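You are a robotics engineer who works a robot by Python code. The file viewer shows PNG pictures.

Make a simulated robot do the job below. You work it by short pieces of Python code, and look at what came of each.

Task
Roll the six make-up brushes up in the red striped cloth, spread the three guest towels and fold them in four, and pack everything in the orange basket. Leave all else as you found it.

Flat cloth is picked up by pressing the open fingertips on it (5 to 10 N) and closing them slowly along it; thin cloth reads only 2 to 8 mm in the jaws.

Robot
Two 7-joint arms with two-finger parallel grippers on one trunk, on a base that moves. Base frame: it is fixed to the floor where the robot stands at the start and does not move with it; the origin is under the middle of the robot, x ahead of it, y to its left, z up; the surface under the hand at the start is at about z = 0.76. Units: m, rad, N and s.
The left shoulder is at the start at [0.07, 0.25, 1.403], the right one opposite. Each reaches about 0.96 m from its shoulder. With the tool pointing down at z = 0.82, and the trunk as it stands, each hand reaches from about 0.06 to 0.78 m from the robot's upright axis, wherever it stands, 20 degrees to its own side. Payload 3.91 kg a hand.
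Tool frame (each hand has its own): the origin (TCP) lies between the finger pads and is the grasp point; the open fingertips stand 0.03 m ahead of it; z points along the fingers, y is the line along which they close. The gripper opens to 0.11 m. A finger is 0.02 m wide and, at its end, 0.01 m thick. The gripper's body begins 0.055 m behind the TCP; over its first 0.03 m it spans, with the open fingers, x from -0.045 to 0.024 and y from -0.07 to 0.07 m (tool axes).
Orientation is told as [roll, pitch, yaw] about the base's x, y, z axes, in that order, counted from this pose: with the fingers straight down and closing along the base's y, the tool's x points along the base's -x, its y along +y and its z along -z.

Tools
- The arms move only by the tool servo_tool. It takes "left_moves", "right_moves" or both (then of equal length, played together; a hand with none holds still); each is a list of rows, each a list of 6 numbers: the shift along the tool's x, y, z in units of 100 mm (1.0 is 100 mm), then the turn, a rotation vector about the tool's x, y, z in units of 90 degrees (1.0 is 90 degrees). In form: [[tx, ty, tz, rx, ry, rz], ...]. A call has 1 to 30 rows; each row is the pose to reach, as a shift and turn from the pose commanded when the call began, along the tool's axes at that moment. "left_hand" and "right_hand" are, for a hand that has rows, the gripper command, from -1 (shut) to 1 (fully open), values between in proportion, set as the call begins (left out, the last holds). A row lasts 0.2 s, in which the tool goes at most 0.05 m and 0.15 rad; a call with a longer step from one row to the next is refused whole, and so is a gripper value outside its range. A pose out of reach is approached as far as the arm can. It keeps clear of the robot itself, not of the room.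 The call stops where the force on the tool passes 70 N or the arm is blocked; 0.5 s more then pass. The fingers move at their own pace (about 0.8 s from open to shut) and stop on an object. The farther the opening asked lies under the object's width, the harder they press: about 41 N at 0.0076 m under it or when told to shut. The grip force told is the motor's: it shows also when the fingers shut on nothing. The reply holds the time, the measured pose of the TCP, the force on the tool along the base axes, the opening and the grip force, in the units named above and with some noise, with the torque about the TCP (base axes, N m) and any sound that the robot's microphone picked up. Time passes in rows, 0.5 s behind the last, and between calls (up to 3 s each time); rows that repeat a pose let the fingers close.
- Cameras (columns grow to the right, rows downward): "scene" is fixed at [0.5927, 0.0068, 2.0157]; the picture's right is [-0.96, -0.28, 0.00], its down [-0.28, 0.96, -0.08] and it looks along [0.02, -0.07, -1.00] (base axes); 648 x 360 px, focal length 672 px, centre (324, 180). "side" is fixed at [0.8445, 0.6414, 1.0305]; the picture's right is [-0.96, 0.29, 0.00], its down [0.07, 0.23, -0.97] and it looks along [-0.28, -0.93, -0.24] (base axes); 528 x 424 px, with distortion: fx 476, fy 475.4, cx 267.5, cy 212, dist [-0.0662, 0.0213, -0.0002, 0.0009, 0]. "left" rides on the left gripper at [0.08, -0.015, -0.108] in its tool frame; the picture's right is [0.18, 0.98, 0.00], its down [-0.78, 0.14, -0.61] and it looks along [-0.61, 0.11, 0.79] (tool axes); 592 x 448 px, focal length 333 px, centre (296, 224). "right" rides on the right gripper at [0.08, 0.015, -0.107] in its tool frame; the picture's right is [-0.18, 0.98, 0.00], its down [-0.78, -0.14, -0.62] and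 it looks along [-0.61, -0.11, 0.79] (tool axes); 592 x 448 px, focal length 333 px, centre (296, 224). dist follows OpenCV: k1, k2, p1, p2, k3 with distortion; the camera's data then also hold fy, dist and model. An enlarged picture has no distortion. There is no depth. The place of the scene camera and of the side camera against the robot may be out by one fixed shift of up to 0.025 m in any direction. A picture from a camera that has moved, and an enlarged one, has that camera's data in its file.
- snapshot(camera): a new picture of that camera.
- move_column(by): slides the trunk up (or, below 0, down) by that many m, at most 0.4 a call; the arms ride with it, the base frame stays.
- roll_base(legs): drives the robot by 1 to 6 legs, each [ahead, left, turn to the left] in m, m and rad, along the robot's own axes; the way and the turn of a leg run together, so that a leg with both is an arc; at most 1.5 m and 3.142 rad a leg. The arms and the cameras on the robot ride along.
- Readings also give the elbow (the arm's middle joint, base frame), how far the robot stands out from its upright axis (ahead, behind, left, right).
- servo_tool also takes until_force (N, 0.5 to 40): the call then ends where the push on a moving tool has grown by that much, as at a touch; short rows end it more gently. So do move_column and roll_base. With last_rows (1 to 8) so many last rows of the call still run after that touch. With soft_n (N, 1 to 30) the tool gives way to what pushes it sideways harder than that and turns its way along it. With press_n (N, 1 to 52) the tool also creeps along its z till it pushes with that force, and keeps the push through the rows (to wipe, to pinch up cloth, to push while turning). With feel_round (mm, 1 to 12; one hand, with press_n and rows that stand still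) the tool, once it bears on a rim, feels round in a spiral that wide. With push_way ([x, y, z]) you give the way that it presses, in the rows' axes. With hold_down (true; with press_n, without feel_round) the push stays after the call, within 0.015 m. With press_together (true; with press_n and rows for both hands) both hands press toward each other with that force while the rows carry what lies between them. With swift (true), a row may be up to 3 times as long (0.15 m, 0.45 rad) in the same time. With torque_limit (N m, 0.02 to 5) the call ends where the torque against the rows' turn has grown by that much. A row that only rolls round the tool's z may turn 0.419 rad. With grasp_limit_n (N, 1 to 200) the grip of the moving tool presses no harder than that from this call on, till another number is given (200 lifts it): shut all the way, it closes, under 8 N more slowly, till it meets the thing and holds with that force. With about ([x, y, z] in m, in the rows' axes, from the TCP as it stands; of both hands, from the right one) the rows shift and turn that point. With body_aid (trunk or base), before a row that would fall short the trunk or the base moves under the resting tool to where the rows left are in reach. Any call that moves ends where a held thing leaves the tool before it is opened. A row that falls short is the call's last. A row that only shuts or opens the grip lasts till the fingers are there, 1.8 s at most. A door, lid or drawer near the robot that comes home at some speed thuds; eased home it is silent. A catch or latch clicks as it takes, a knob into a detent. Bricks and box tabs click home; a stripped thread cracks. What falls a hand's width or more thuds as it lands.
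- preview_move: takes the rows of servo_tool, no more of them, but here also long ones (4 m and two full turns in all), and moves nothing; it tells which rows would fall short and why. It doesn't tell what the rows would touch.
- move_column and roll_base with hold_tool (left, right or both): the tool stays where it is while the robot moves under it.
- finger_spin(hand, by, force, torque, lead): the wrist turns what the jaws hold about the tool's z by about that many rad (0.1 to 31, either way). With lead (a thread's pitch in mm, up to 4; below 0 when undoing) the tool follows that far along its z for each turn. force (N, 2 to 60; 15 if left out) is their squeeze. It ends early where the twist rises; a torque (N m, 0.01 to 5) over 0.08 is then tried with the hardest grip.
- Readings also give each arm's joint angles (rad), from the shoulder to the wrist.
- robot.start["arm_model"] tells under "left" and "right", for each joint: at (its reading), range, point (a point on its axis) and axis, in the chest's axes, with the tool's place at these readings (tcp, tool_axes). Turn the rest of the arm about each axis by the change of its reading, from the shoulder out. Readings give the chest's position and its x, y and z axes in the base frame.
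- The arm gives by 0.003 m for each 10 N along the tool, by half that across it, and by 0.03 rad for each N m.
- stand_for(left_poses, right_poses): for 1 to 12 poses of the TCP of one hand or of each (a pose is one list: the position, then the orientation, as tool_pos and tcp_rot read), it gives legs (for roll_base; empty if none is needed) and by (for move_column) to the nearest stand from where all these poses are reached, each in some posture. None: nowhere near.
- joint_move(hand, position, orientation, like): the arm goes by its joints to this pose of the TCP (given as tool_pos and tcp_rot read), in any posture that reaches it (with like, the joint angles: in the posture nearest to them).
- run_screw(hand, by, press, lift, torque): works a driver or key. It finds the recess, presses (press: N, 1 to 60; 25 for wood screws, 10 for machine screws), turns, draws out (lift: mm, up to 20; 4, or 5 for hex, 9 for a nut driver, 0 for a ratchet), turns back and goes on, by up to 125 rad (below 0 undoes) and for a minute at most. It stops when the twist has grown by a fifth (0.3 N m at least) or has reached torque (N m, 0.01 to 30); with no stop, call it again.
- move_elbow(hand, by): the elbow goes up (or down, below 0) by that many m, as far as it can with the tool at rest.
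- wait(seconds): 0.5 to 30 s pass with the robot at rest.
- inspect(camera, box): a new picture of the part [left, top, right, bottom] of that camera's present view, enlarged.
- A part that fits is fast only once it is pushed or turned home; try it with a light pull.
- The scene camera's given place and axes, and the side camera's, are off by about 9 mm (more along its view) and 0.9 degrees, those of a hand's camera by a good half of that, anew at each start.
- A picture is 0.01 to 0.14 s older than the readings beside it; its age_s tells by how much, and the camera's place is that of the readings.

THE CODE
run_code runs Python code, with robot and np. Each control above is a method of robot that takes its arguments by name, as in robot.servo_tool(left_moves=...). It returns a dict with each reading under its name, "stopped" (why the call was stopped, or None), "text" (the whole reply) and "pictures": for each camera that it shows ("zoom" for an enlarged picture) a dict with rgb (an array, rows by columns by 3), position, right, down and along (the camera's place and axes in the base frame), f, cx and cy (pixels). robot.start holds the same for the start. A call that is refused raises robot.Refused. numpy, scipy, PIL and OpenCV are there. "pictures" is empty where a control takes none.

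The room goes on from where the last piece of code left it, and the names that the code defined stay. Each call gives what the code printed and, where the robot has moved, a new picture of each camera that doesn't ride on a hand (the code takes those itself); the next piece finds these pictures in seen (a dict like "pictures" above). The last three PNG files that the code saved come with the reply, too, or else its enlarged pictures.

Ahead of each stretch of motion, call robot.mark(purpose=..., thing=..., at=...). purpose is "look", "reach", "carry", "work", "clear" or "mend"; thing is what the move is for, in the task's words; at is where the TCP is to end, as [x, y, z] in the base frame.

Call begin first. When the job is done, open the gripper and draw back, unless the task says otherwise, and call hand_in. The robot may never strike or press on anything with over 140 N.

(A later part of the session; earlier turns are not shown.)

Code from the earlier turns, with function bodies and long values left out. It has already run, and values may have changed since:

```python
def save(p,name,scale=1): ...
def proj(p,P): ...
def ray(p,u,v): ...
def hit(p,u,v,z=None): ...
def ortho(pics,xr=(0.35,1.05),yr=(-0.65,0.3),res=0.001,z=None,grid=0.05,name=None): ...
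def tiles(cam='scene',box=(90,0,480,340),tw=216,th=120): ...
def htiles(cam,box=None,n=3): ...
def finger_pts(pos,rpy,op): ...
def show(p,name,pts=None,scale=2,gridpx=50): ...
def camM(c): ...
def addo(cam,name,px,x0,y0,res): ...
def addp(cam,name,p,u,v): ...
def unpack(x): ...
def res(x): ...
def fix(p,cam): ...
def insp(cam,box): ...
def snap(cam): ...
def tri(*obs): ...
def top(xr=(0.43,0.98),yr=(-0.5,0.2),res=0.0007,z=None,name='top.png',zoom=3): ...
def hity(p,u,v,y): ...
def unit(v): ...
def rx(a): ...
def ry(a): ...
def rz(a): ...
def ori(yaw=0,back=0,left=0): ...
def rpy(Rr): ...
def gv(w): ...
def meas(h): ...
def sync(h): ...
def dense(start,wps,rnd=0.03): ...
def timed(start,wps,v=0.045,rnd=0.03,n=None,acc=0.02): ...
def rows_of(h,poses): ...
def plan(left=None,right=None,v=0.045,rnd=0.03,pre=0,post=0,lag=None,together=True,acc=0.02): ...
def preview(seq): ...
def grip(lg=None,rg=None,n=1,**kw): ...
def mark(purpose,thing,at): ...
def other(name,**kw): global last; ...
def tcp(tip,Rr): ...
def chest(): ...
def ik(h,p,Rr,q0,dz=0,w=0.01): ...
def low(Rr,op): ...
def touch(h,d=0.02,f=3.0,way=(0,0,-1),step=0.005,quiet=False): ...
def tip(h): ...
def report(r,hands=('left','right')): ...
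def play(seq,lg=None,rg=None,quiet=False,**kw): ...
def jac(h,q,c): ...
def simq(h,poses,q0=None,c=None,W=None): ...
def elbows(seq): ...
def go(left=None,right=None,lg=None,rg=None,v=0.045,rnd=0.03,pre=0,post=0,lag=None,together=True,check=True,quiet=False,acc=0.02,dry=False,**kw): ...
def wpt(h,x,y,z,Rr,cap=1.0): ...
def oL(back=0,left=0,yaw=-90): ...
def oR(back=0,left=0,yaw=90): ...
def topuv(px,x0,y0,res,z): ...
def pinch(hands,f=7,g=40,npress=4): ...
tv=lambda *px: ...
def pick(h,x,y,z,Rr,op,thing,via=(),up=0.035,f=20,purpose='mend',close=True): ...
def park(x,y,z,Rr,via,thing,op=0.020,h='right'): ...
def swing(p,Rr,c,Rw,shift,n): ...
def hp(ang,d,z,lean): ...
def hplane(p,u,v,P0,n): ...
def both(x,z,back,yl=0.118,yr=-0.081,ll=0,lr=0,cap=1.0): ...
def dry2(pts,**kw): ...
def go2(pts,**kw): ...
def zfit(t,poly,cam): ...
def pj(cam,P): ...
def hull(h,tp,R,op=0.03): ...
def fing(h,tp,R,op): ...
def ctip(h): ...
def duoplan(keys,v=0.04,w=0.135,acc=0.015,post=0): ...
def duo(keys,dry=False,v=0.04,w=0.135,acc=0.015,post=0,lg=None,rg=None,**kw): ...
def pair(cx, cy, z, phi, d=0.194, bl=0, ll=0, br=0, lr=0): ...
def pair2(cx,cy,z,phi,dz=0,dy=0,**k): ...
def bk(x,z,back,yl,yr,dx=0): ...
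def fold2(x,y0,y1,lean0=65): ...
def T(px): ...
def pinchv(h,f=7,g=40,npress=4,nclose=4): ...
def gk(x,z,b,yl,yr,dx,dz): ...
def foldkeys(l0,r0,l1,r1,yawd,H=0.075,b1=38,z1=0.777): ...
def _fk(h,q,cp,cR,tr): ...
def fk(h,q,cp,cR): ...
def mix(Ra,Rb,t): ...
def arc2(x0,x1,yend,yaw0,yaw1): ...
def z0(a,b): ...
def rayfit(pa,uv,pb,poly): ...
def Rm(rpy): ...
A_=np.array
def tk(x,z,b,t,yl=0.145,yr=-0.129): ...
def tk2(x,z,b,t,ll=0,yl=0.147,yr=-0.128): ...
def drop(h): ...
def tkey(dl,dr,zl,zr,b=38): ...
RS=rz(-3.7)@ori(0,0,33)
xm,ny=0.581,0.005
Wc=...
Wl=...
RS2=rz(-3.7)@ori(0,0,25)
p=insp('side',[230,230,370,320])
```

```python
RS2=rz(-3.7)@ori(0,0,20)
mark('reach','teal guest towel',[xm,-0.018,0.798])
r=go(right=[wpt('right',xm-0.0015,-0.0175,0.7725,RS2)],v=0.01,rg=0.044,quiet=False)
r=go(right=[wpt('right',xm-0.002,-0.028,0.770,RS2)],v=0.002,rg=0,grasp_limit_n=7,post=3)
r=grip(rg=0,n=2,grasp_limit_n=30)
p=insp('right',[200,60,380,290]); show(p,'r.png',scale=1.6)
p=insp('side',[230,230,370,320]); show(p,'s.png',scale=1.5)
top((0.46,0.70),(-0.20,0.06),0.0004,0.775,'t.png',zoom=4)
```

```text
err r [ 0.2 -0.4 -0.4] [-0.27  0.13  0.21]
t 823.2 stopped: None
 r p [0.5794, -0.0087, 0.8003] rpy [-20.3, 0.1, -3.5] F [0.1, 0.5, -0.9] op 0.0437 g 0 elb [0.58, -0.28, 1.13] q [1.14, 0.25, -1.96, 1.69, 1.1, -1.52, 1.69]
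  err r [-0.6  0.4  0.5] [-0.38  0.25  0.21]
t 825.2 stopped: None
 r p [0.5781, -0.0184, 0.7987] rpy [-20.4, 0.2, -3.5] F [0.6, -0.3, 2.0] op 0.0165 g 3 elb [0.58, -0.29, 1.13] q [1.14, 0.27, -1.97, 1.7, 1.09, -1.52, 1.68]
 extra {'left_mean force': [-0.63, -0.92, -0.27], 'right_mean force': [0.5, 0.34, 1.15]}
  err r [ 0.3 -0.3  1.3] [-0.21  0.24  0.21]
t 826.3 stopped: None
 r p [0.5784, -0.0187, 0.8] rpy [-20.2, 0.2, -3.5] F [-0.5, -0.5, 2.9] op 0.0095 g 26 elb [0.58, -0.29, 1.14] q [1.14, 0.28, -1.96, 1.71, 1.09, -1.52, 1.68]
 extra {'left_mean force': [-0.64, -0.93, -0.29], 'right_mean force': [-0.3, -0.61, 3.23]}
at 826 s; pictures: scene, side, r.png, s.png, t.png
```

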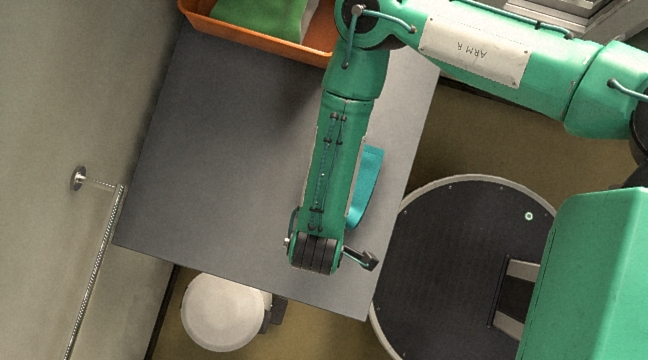

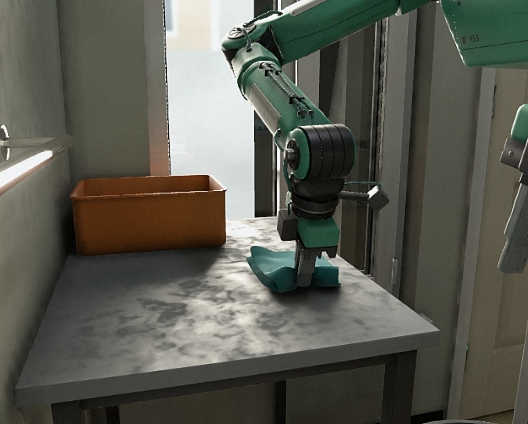

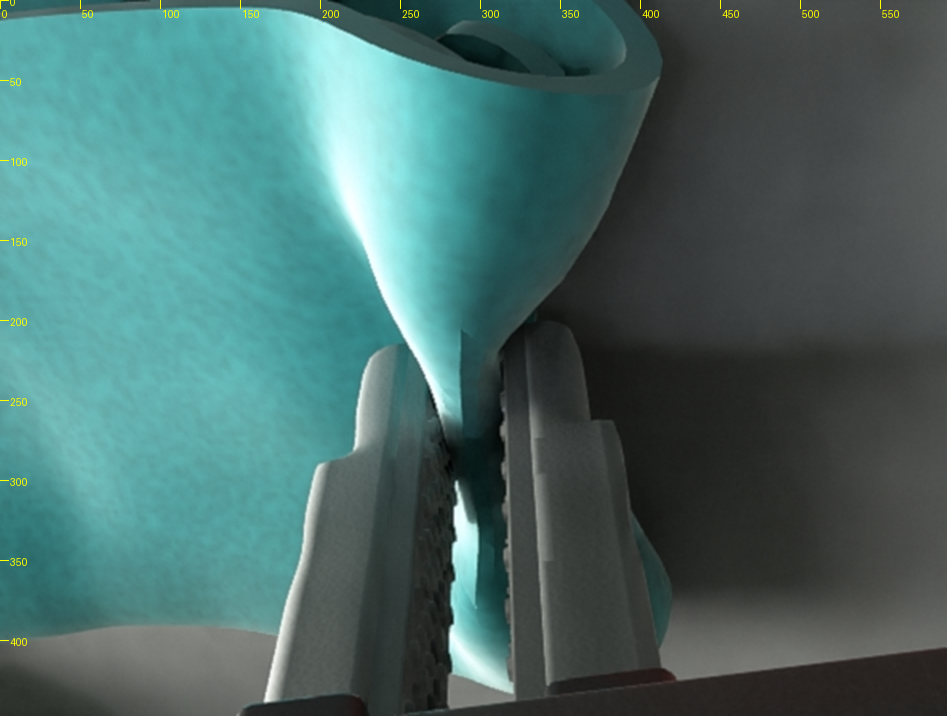

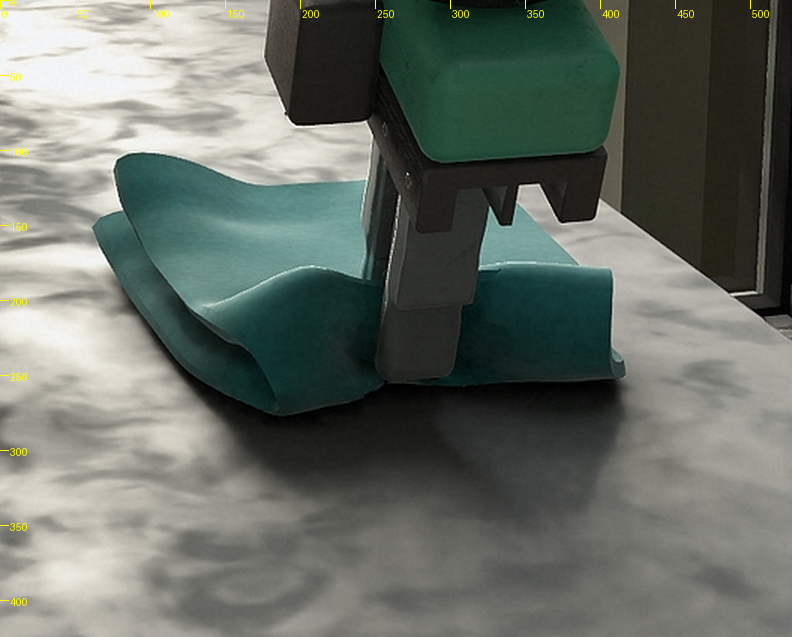

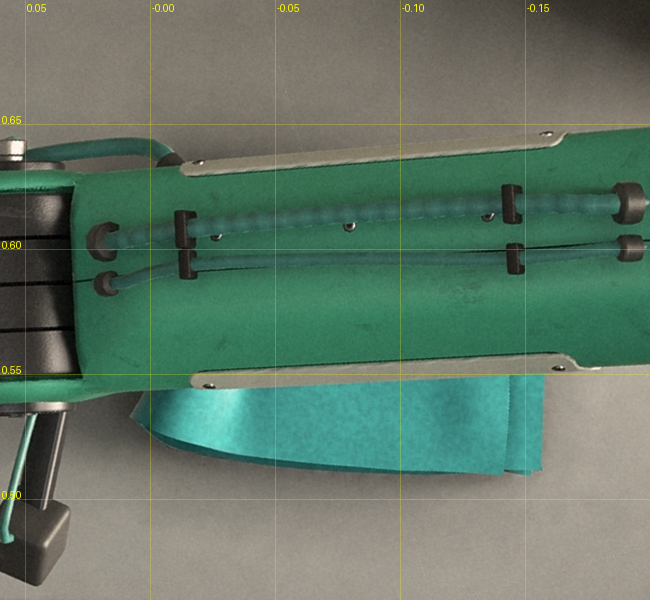

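```python
Wc=[wpt('right',0.578,-0.045,0.83,rz(-4)@ori(0,3,20)),wpt('right',0.588,-0.088,0.91,ori(-10,6,19)),wpt('right',0.635,-0.145,1.01,ori(-35,4,18)),wpt('right',0.695,-0.23,1.07,ori(-65,-3,17)),wpt('right',0.722,-0.326,1.065,ori(-91,-9,17))]
r=go(right=Wc,dry=True,v=0.04)
mark('carry','teal guest towel',[0.853,-0.345,0.853])
r=go(right=Wc,v=0.04)
p=snap('right'); show(p,'r.png',scale=1.5); prh=p
p=insp('side',[60,40,300,270]); show(p,'s.png',scale=1.7); psh=p
top((0.62,0.95),(-0.42,-0.22),0.0005,0.9,'t.png',zoom=3)
```

```text
18 every row is in reach {'right': {'ymin': np.float64(-0.51), 'ymax': np.float64(-0.296), 'zmin': np.float64(1.142), 'end': array([ 0.48, -0.51,  1.3 ]), 'q': array([ 1.56,  0.94, -1.63,  1.73,  1.46, -1.82,  2.39]), 'margin': array([1.41, 0.69, 0.61, 0.4 , 1.41, 0.19, 0.61])}}
  err r [ 1.   2.5 -0.7] [-0.15  0.01  0.1 ]
t 831.1 stopped: None
 r p [0.7267, -0.3158, 1.0926] rpy [-8.7, -17.3, -90.9] F [-0.1, 0.1, -0.6] op 0.0087 g 28 elb [0.48, -0.51, 1.3] q [1.57, 0.94, -1.65, 1.75, 1.46, -1.82, 2.4]
at 832 s; pictures: scene, side, r.png, s.png, t.png
```

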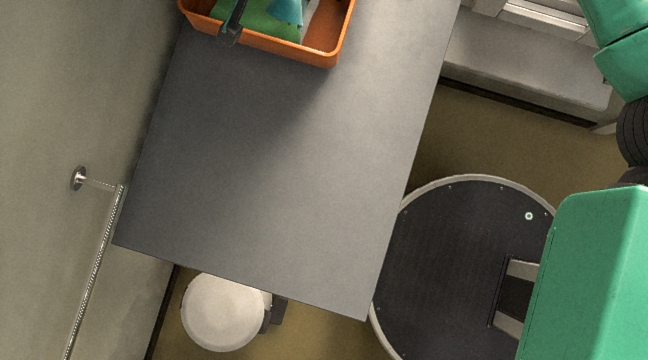

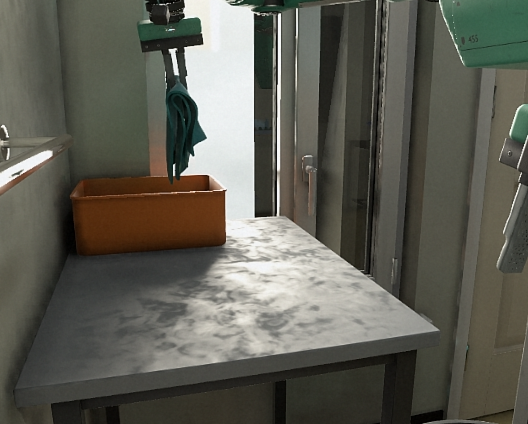

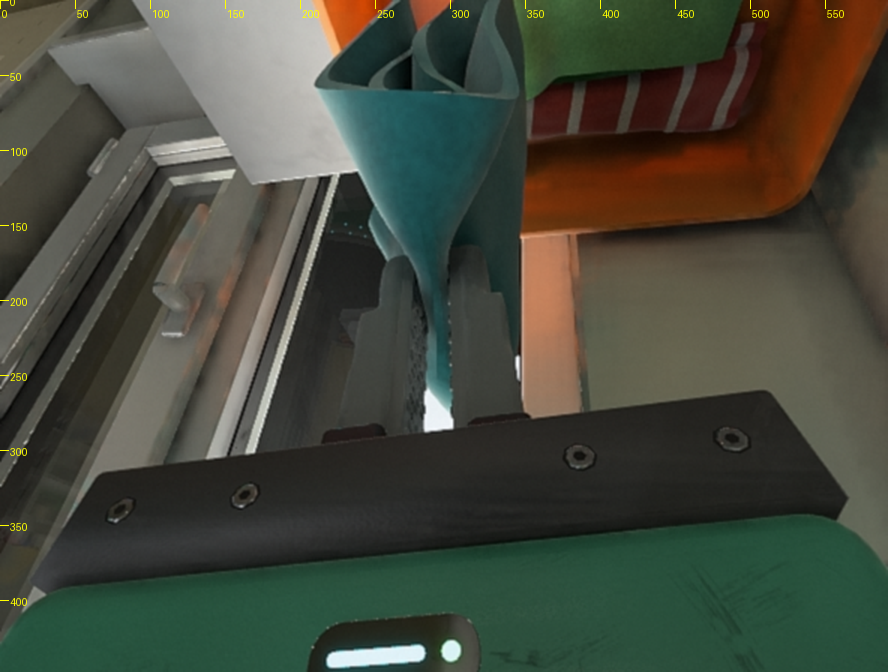

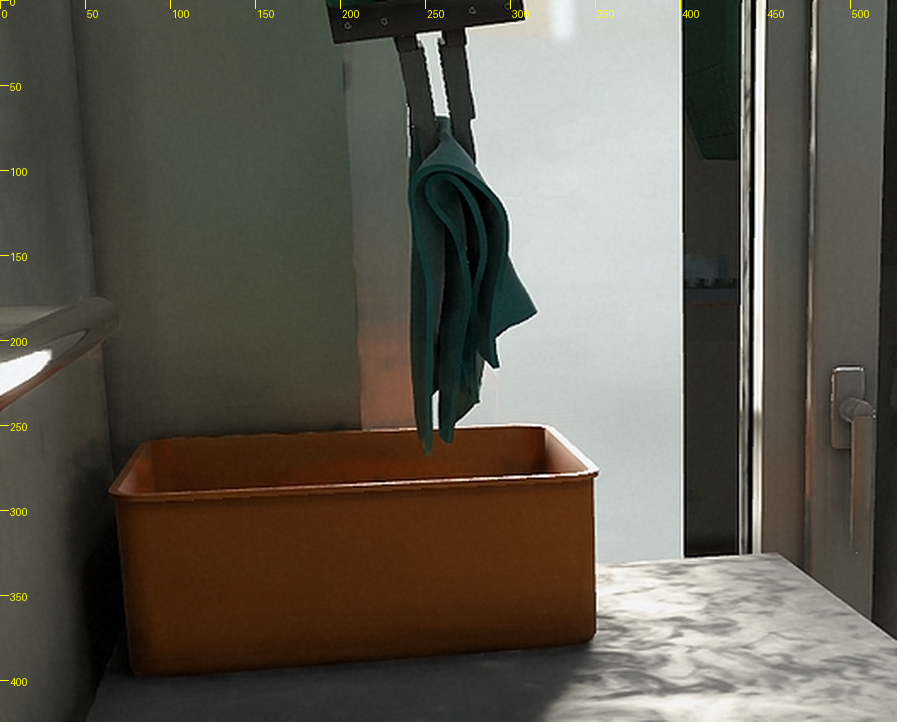

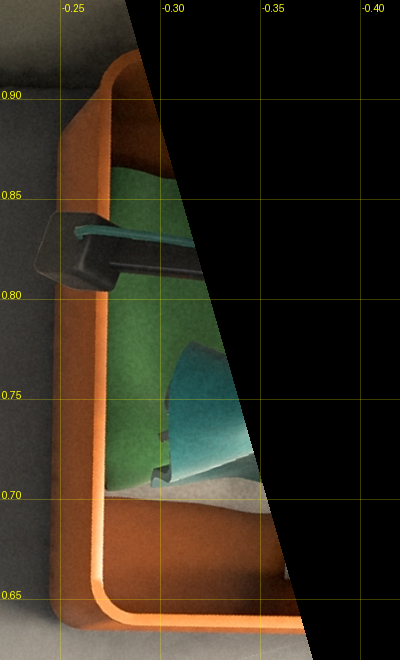

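```python
for n,uv,ys in (('L1',(252,266),(-0.29,-0.31)),('L2',(263,259),(-0.29,-0.31)),('L3',(280,236),(-0.30,-0.42)),('L4',(292,215),(-0.29,-0.31)),('flare',(315,183),(-0.29,-0.42)),('noseL',(262,97),(-0.265,-0.275)),('tip',(265,97),(-0.326,))):
    print(n,[hity(psh,*uv,y).round(3) for y in ys])
p=insp('side',[150,80,220,190]); show(p,'s.png',scale=2.2)
p=insp('right',[190,0,380,160]); show(p,'r.png',scale=1.5)
p=insp('scene',[250,0,330,45]); show(p,'c.png',scale=1.2); pch=p
```

```text
L1 [array([ 0.748, -0.29 ,  0.891]), array([ 0.746, -0.31 ,  0.887])]
L2 [array([ 0.736, -0.29 ,  0.898]), array([ 0.734, -0.31 ,  0.894])]
L3 [array([ 0.716, -0.3  ,  0.92 ]), array([ 0.701, -0.42 ,  0.904])]
L4 [array([ 0.704, -0.29 ,  0.943]), array([ 0.701, -0.31 ,  0.941])]
flare [array([ 0.678, -0.29 ,  0.976]), array([ 0.657, -0.42 ,  0.967])]
noseL [array([ 0.732, -0.265,  1.063]), array([ 0.731, -0.275,  1.063])]
tip [array([ 0.723, -0.326,  1.065])]
at 832 s; pictures: s.png, r.png, c.png
```

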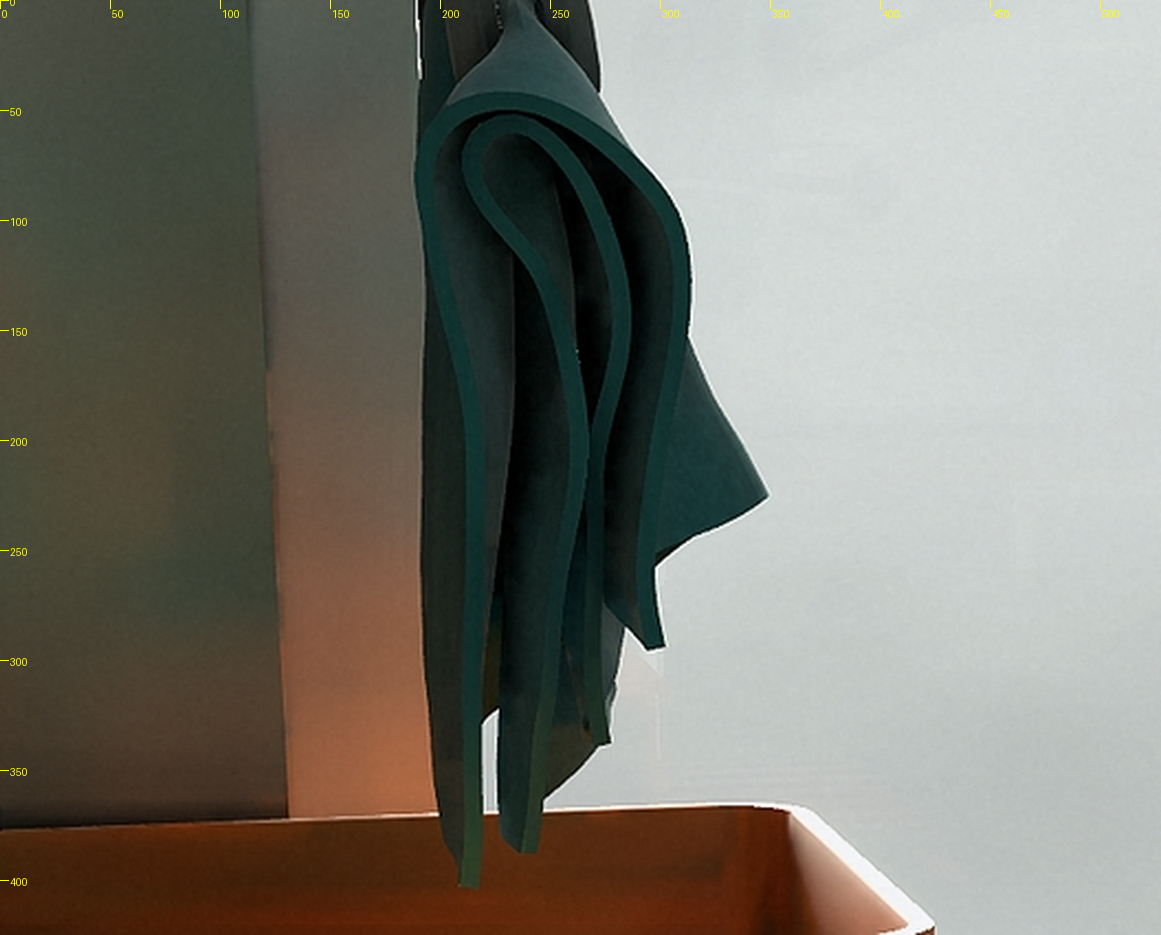

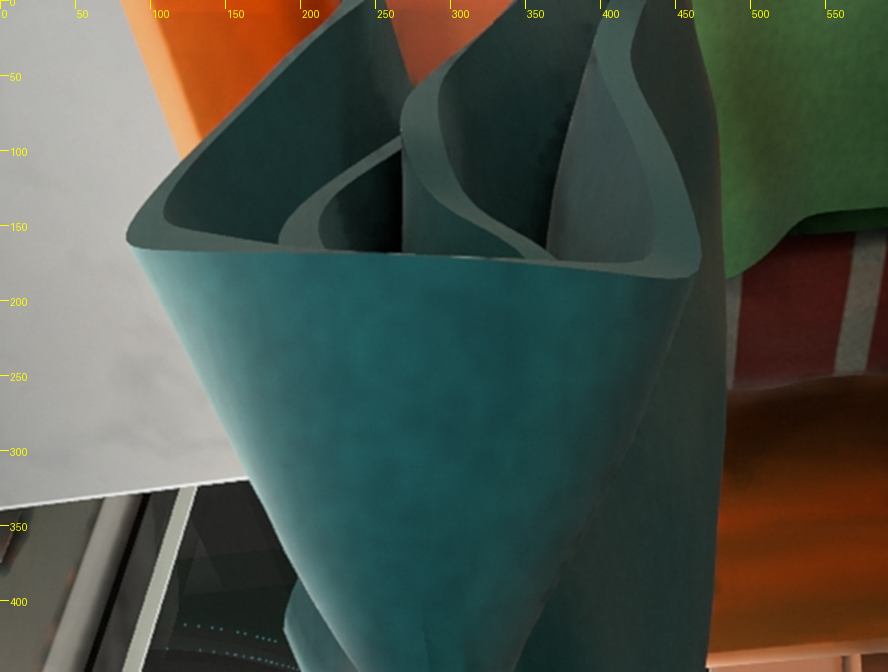

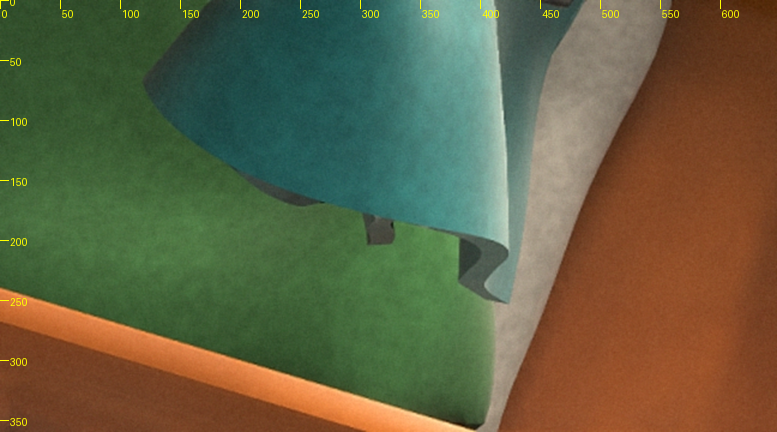

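```python
Wl=[wpt('right',0.708,-0.320,0.995,ori(-91,-11,17)),wpt('right',0.762,-0.328,0.979,ori(-91,-8,14)),wpt('right',0.758,-0.335,0.952,ori(-91,-7,13))]
r=go(right=Wl,dry=True,v=0.022,rnd=0.012)
r=go(right=Wl,v=0.022,rnd=0.012)
p=snap('right'); show(p,'r.png',scale=1.5); prh=p
p=insp('side',[110,100,250,230]); show(p,'s.png',scale=1.7); psh=p
top((0.62,0.95),(-0.42,-0.22),0.0005,0.84,'t.png',zoom=4)
```

```text
8 every row is in reach {'right': {'ymin': np.float64(-0.51), 'ymax': np.float64(-0.495), 'zmin': np.float64(1.257), 'end': array([ 0.49, -0.5 ,  1.26]), 'q': array([ 1.41,  0.89, -1.69,  1.56,  1.37, -1.56,  2.3 ]), 'margin': array([1.42, 1.28, 0.87, 0.78, 1.41, 0.21, 0.58])}}
  err r [-1.  -0.8 -0.6] [-0.17  0.33  0.13]
t 833.7 stopped: None
 r p [0.7597, -0.3301, 0.9804] rpy [-7.1, -13.3, -90.8] F [0.2, 0.7, -0.3] op 0.0087 g 28 elb [0.49, -0.5, 1.26] q [1.4, 0.9, -1.68, 1.57, 1.37, -1.57, 2.3]
at 834 s; pictures: scene, side, r.png, s.png, t.png
```

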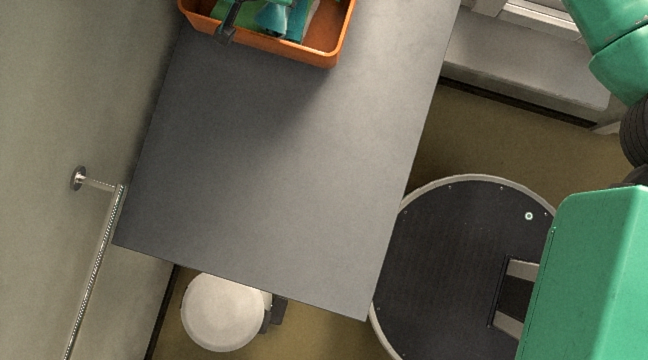

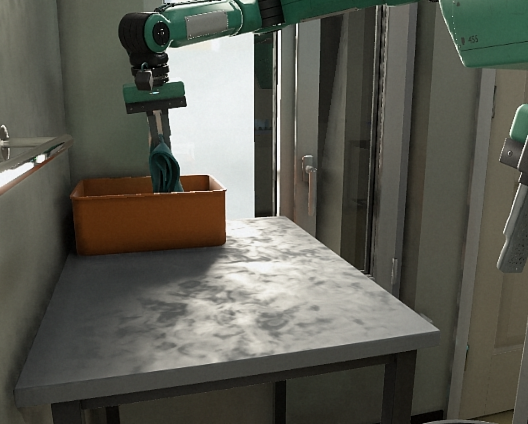

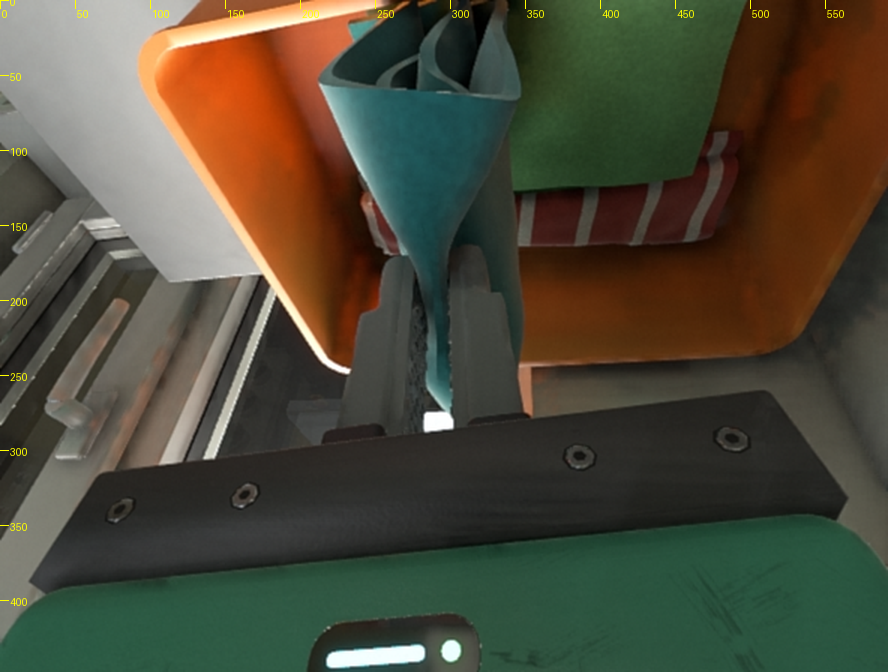

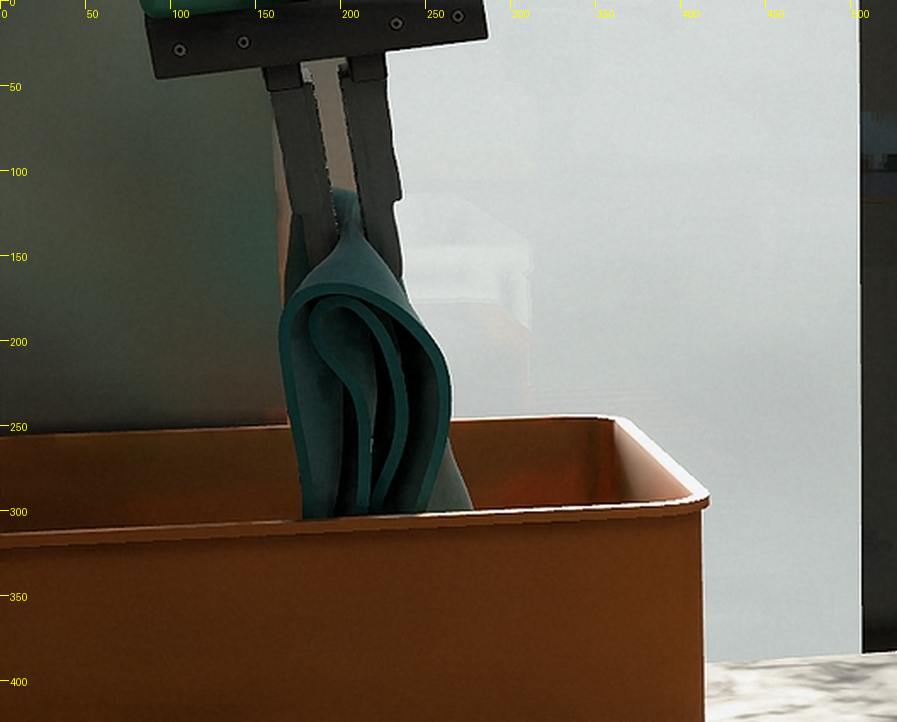

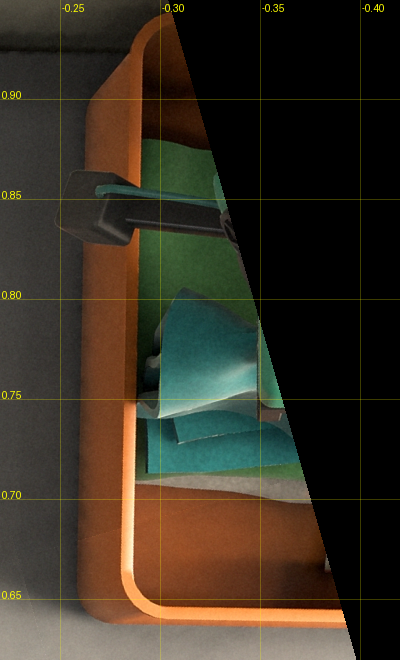

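```python
p=insp('scene',[250,0,325,48]); show(p,'c.png',scale=1.7); pch=p
p=insp('right',[190,0,380,130]); show(p,'r.png',scale=1.7); prh=p
```

```text
at 834 s; pictures: c.png, r.png
```

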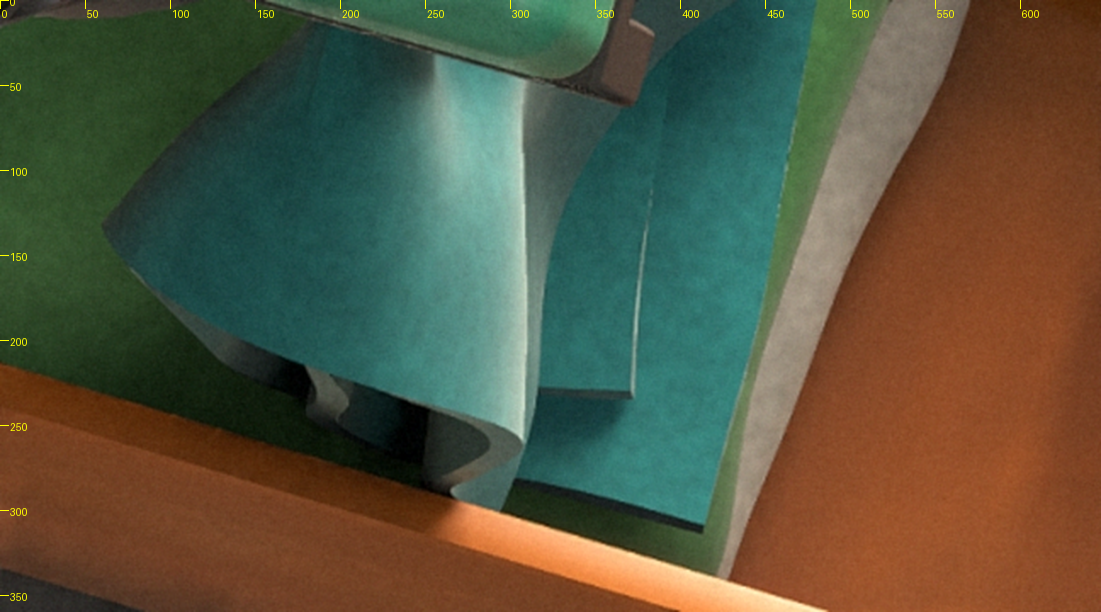

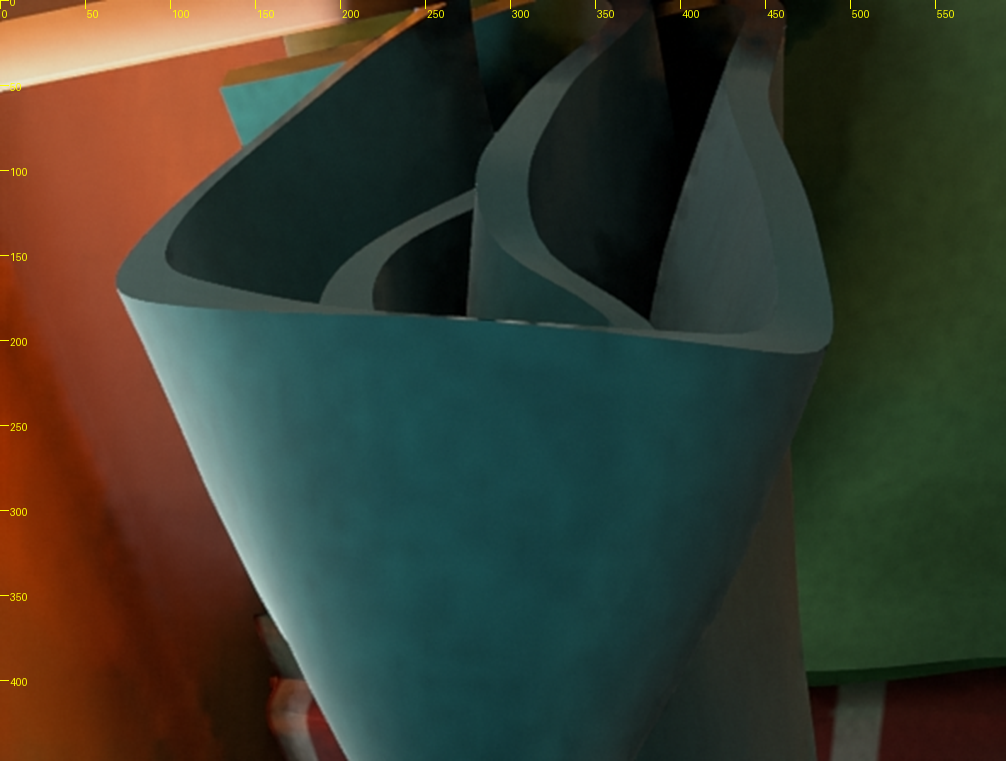

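```python
Wl=[wpt('right',0.748,-0.337,0.963,ori(-91,-10,15)),wpt('right',0.732,-0.339,0.960,ori(-91,-13,16)),wpt('right',0.738,-0.341,0.942,ori(-91,-12,15))]
r=go(right=Wl,dry=True,v=0.014,rnd=0.008)
r=go(right=Wl,v=0.014,rnd=0.008)
p=insp('scene',[250,0,325,48]); show(p,'c.png',scale=1.7); pch=p
p=insp('side',[110,100,250,230]); show(p,'s.png',scale=1.5); psh=p
p=snap('right'); show(p,'r.png',scale=1.5); prh=p
```

```text
5 every row is in reach {'right': {'ymin': np.float64(-0.498), 'ymax': np.float64(-0.496), 'zmin': np.float64(1.252), 'end': array([ 0.49, -0.5 ,  1.25]), 'q': array([ 1.39,  0.88, -1.7 ,  1.55,  1.4 , -1.62,  2.31]), 'margin': array([1.55, 1.28, 0.86, 0.95, 1.46, 0.35, 0.68])}}
  err r [ 0.9 -0.5  0.7] [0.02 0.06 0.01]
t 835.3 stopped: None
 r p [0.7441, -0.3349, 0.971] rpy [-11.8, -15.2, -91.0] F [0.1, 0.0, 0.1] op 0.0087 g 28 elb [0.49, -0.5, 1.25] q [1.39, 0.89, -1.69, 1.56, 1.39, -1.63, 2.31]
at 835 s; pictures: scene, side, c.png, s.png, r.png
```

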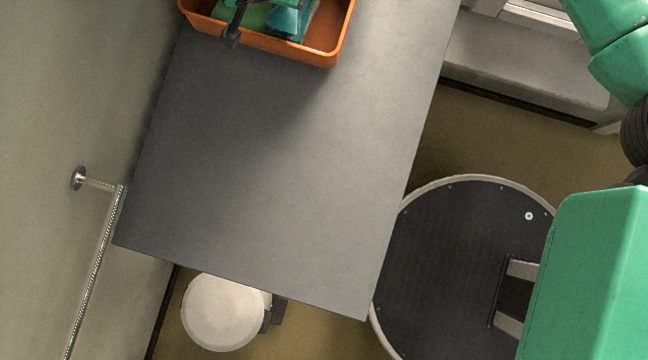

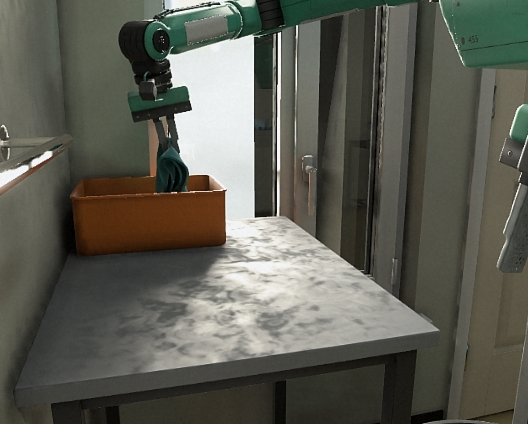

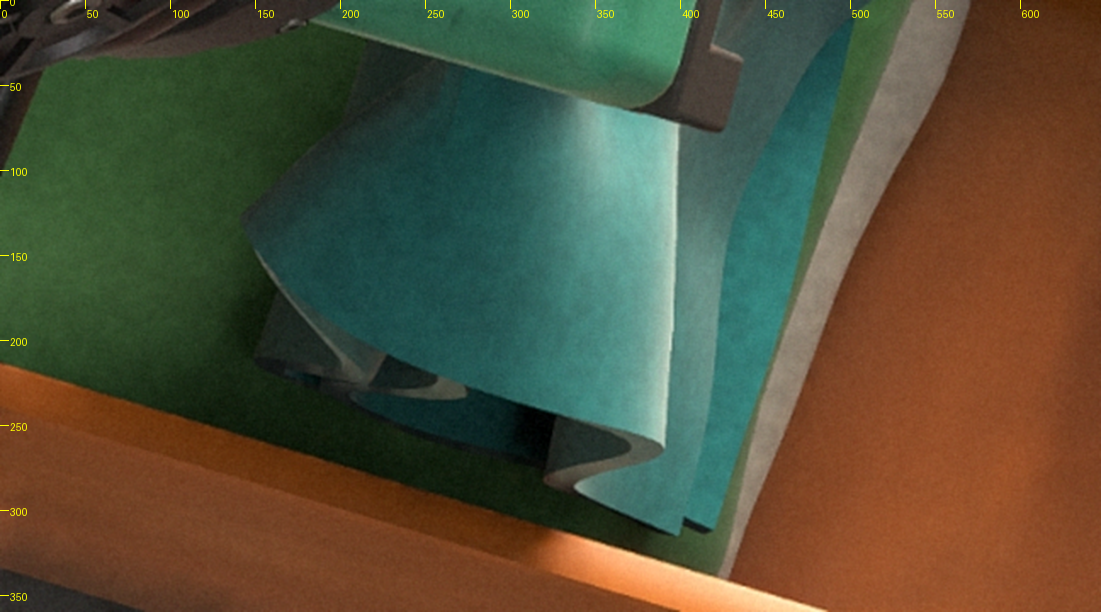

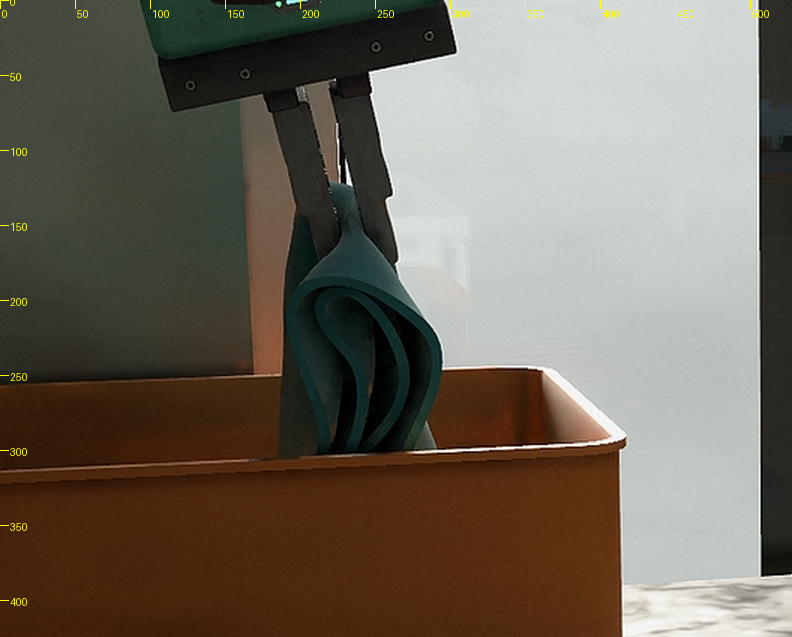

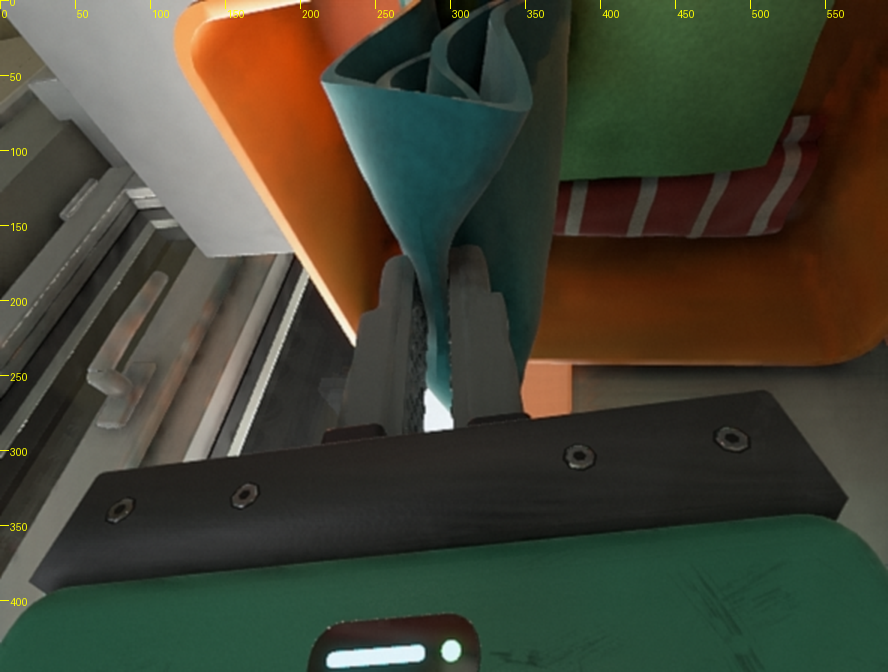

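```python
Wl=[wpt('right',0.775,-0.344,0.922,ori(-91,-11,13)),wpt('right',0.808,-0.347,0.885,ori(-91,-10,11)),wpt('right',0.826,-0.349,0.85,ori(-91,-10,9)),wpt('right',0.831,-0.349,0.829,ori(-91,-10,8))]
H=hull('right',A_([0.831,-0.349,0.829]),ori(-91,-10,8)); print(H[:,0].max(),H[H[:,2]<0.9].round(3))
r=go(right=Wl,dry=True,v=0.025)
r=go(right=Wl,v=0.025)
p=insp('scene',[190,0,330,60]); show(p,'c.png',scale=1.7); pch=p
p=snap('right'); show(p,'r.png',scale=1.7); prh=p
```

```text
0.9288543778478104 [[ 0.915 -0.316  0.897]
 [ 0.804 -0.358  0.835]
 [ 0.805 -0.338  0.832]
 [ 0.857 -0.36   0.826]
 [ 0.858 -0.34   0.823]]
7 every row is in reach {'right': {'ymin': np.float64(-0.49), 'ymax': np.float64(-0.422), 'zmin': np.float64(1.189), 'end': array([ 0.54, -0.42,  1.19]), 'q': array([ 1.23,  0.64, -1.66,  0.98,  1.43, -1.39,  1.98]), 'margin': array([1.59, 1.04, 0.88, 0.94, 1.43, 0.4 , 0.73])}}
  err r [-0.1  0.7 -0.5] [-0.13  0.34  0.25]
t 837.3 stopped: None
 r p [0.8351, -0.3452, 0.8578] rpy [-10.2, -8.3, -90.7] F [0.1, 0.3, 1.6] op 0.0087 g 28 elb [0.54, -0.43, 1.19] q [1.24, 0.65, -1.68, 1.0, 1.44, -1.38, 2.0]
at 837 s; pictures: scene, side, c.png, r.png
```

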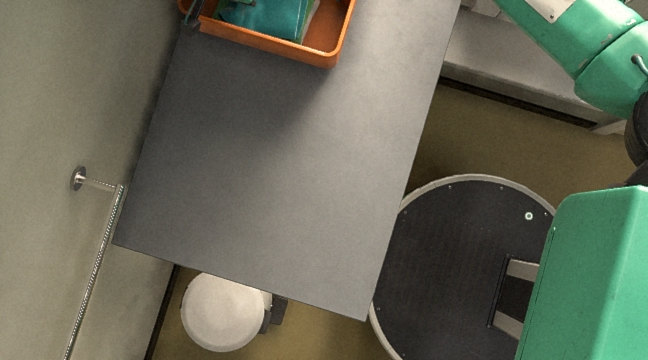

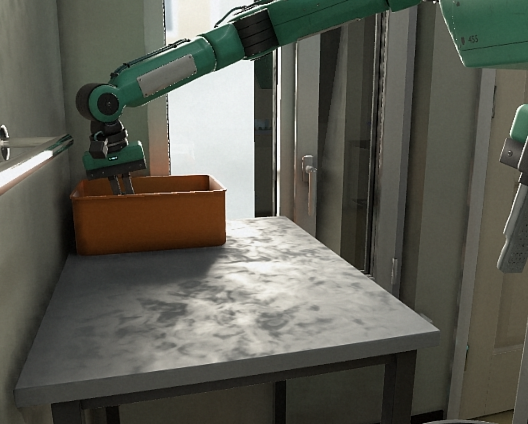

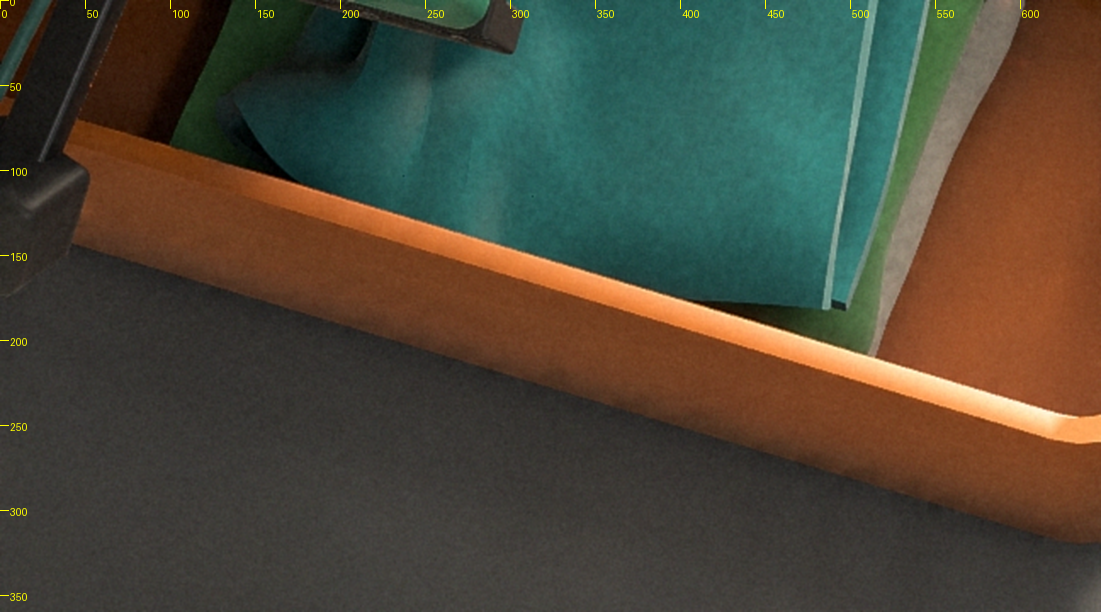

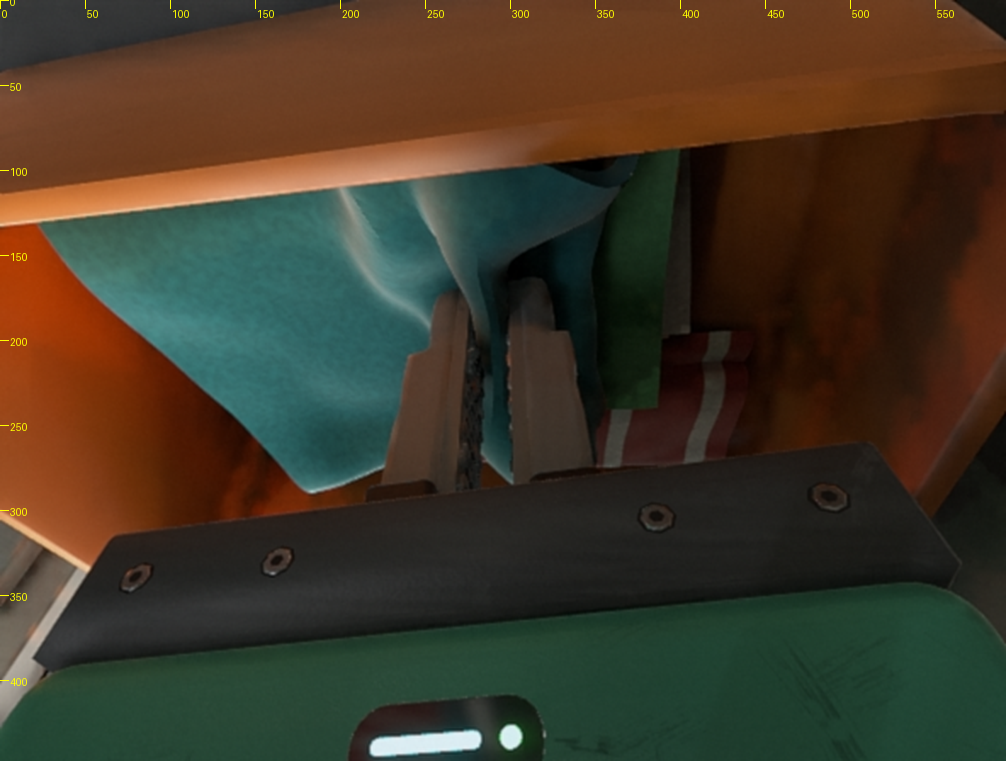

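```python
mark('clear','teal guest towel',[0.82,-0.32,0.97])
W=[wpt('right',0.844,-0.349,0.836,ori(-91,-7,9)),wpt('right',0.860,-0.348,0.853,ori(-91,-2,10)),wpt('right',0.860,-0.343,0.885,ori(-91,1,12)),wpt('right',0.835,-0.33,0.935,ori(-91,0,14))]
r=go(right=W,v=0.018,rg=0.036,pre=1,rnd=0.012)
p=insp('scene',[190,0,330,60]); show(p,'c.png',scale=1.7); pch=p
p=snap('right'); show(p,'r.png',scale=1.7); prh=p
p=insp('side',[60,140,250,270]); show(p,'s.png',scale=1.7); psh=p
```

```text
err r [-0.2 -0.1 -0. ] [-0.21 -0.14  0.14]
t 839.8 stopped: None
 r p [0.8338, -0.3238, 0.9641] rpy [0.4, -14.2, -90.9] F [0.2, -0.1, -0.7] op 0.0358 g 0 elb [0.53, -0.47, 1.25] q [1.4, 0.78, -1.7, 1.37, 1.29, -1.45, 2.24]
at 840 s; pictures: scene, side, c.png, r.png, s.png
```

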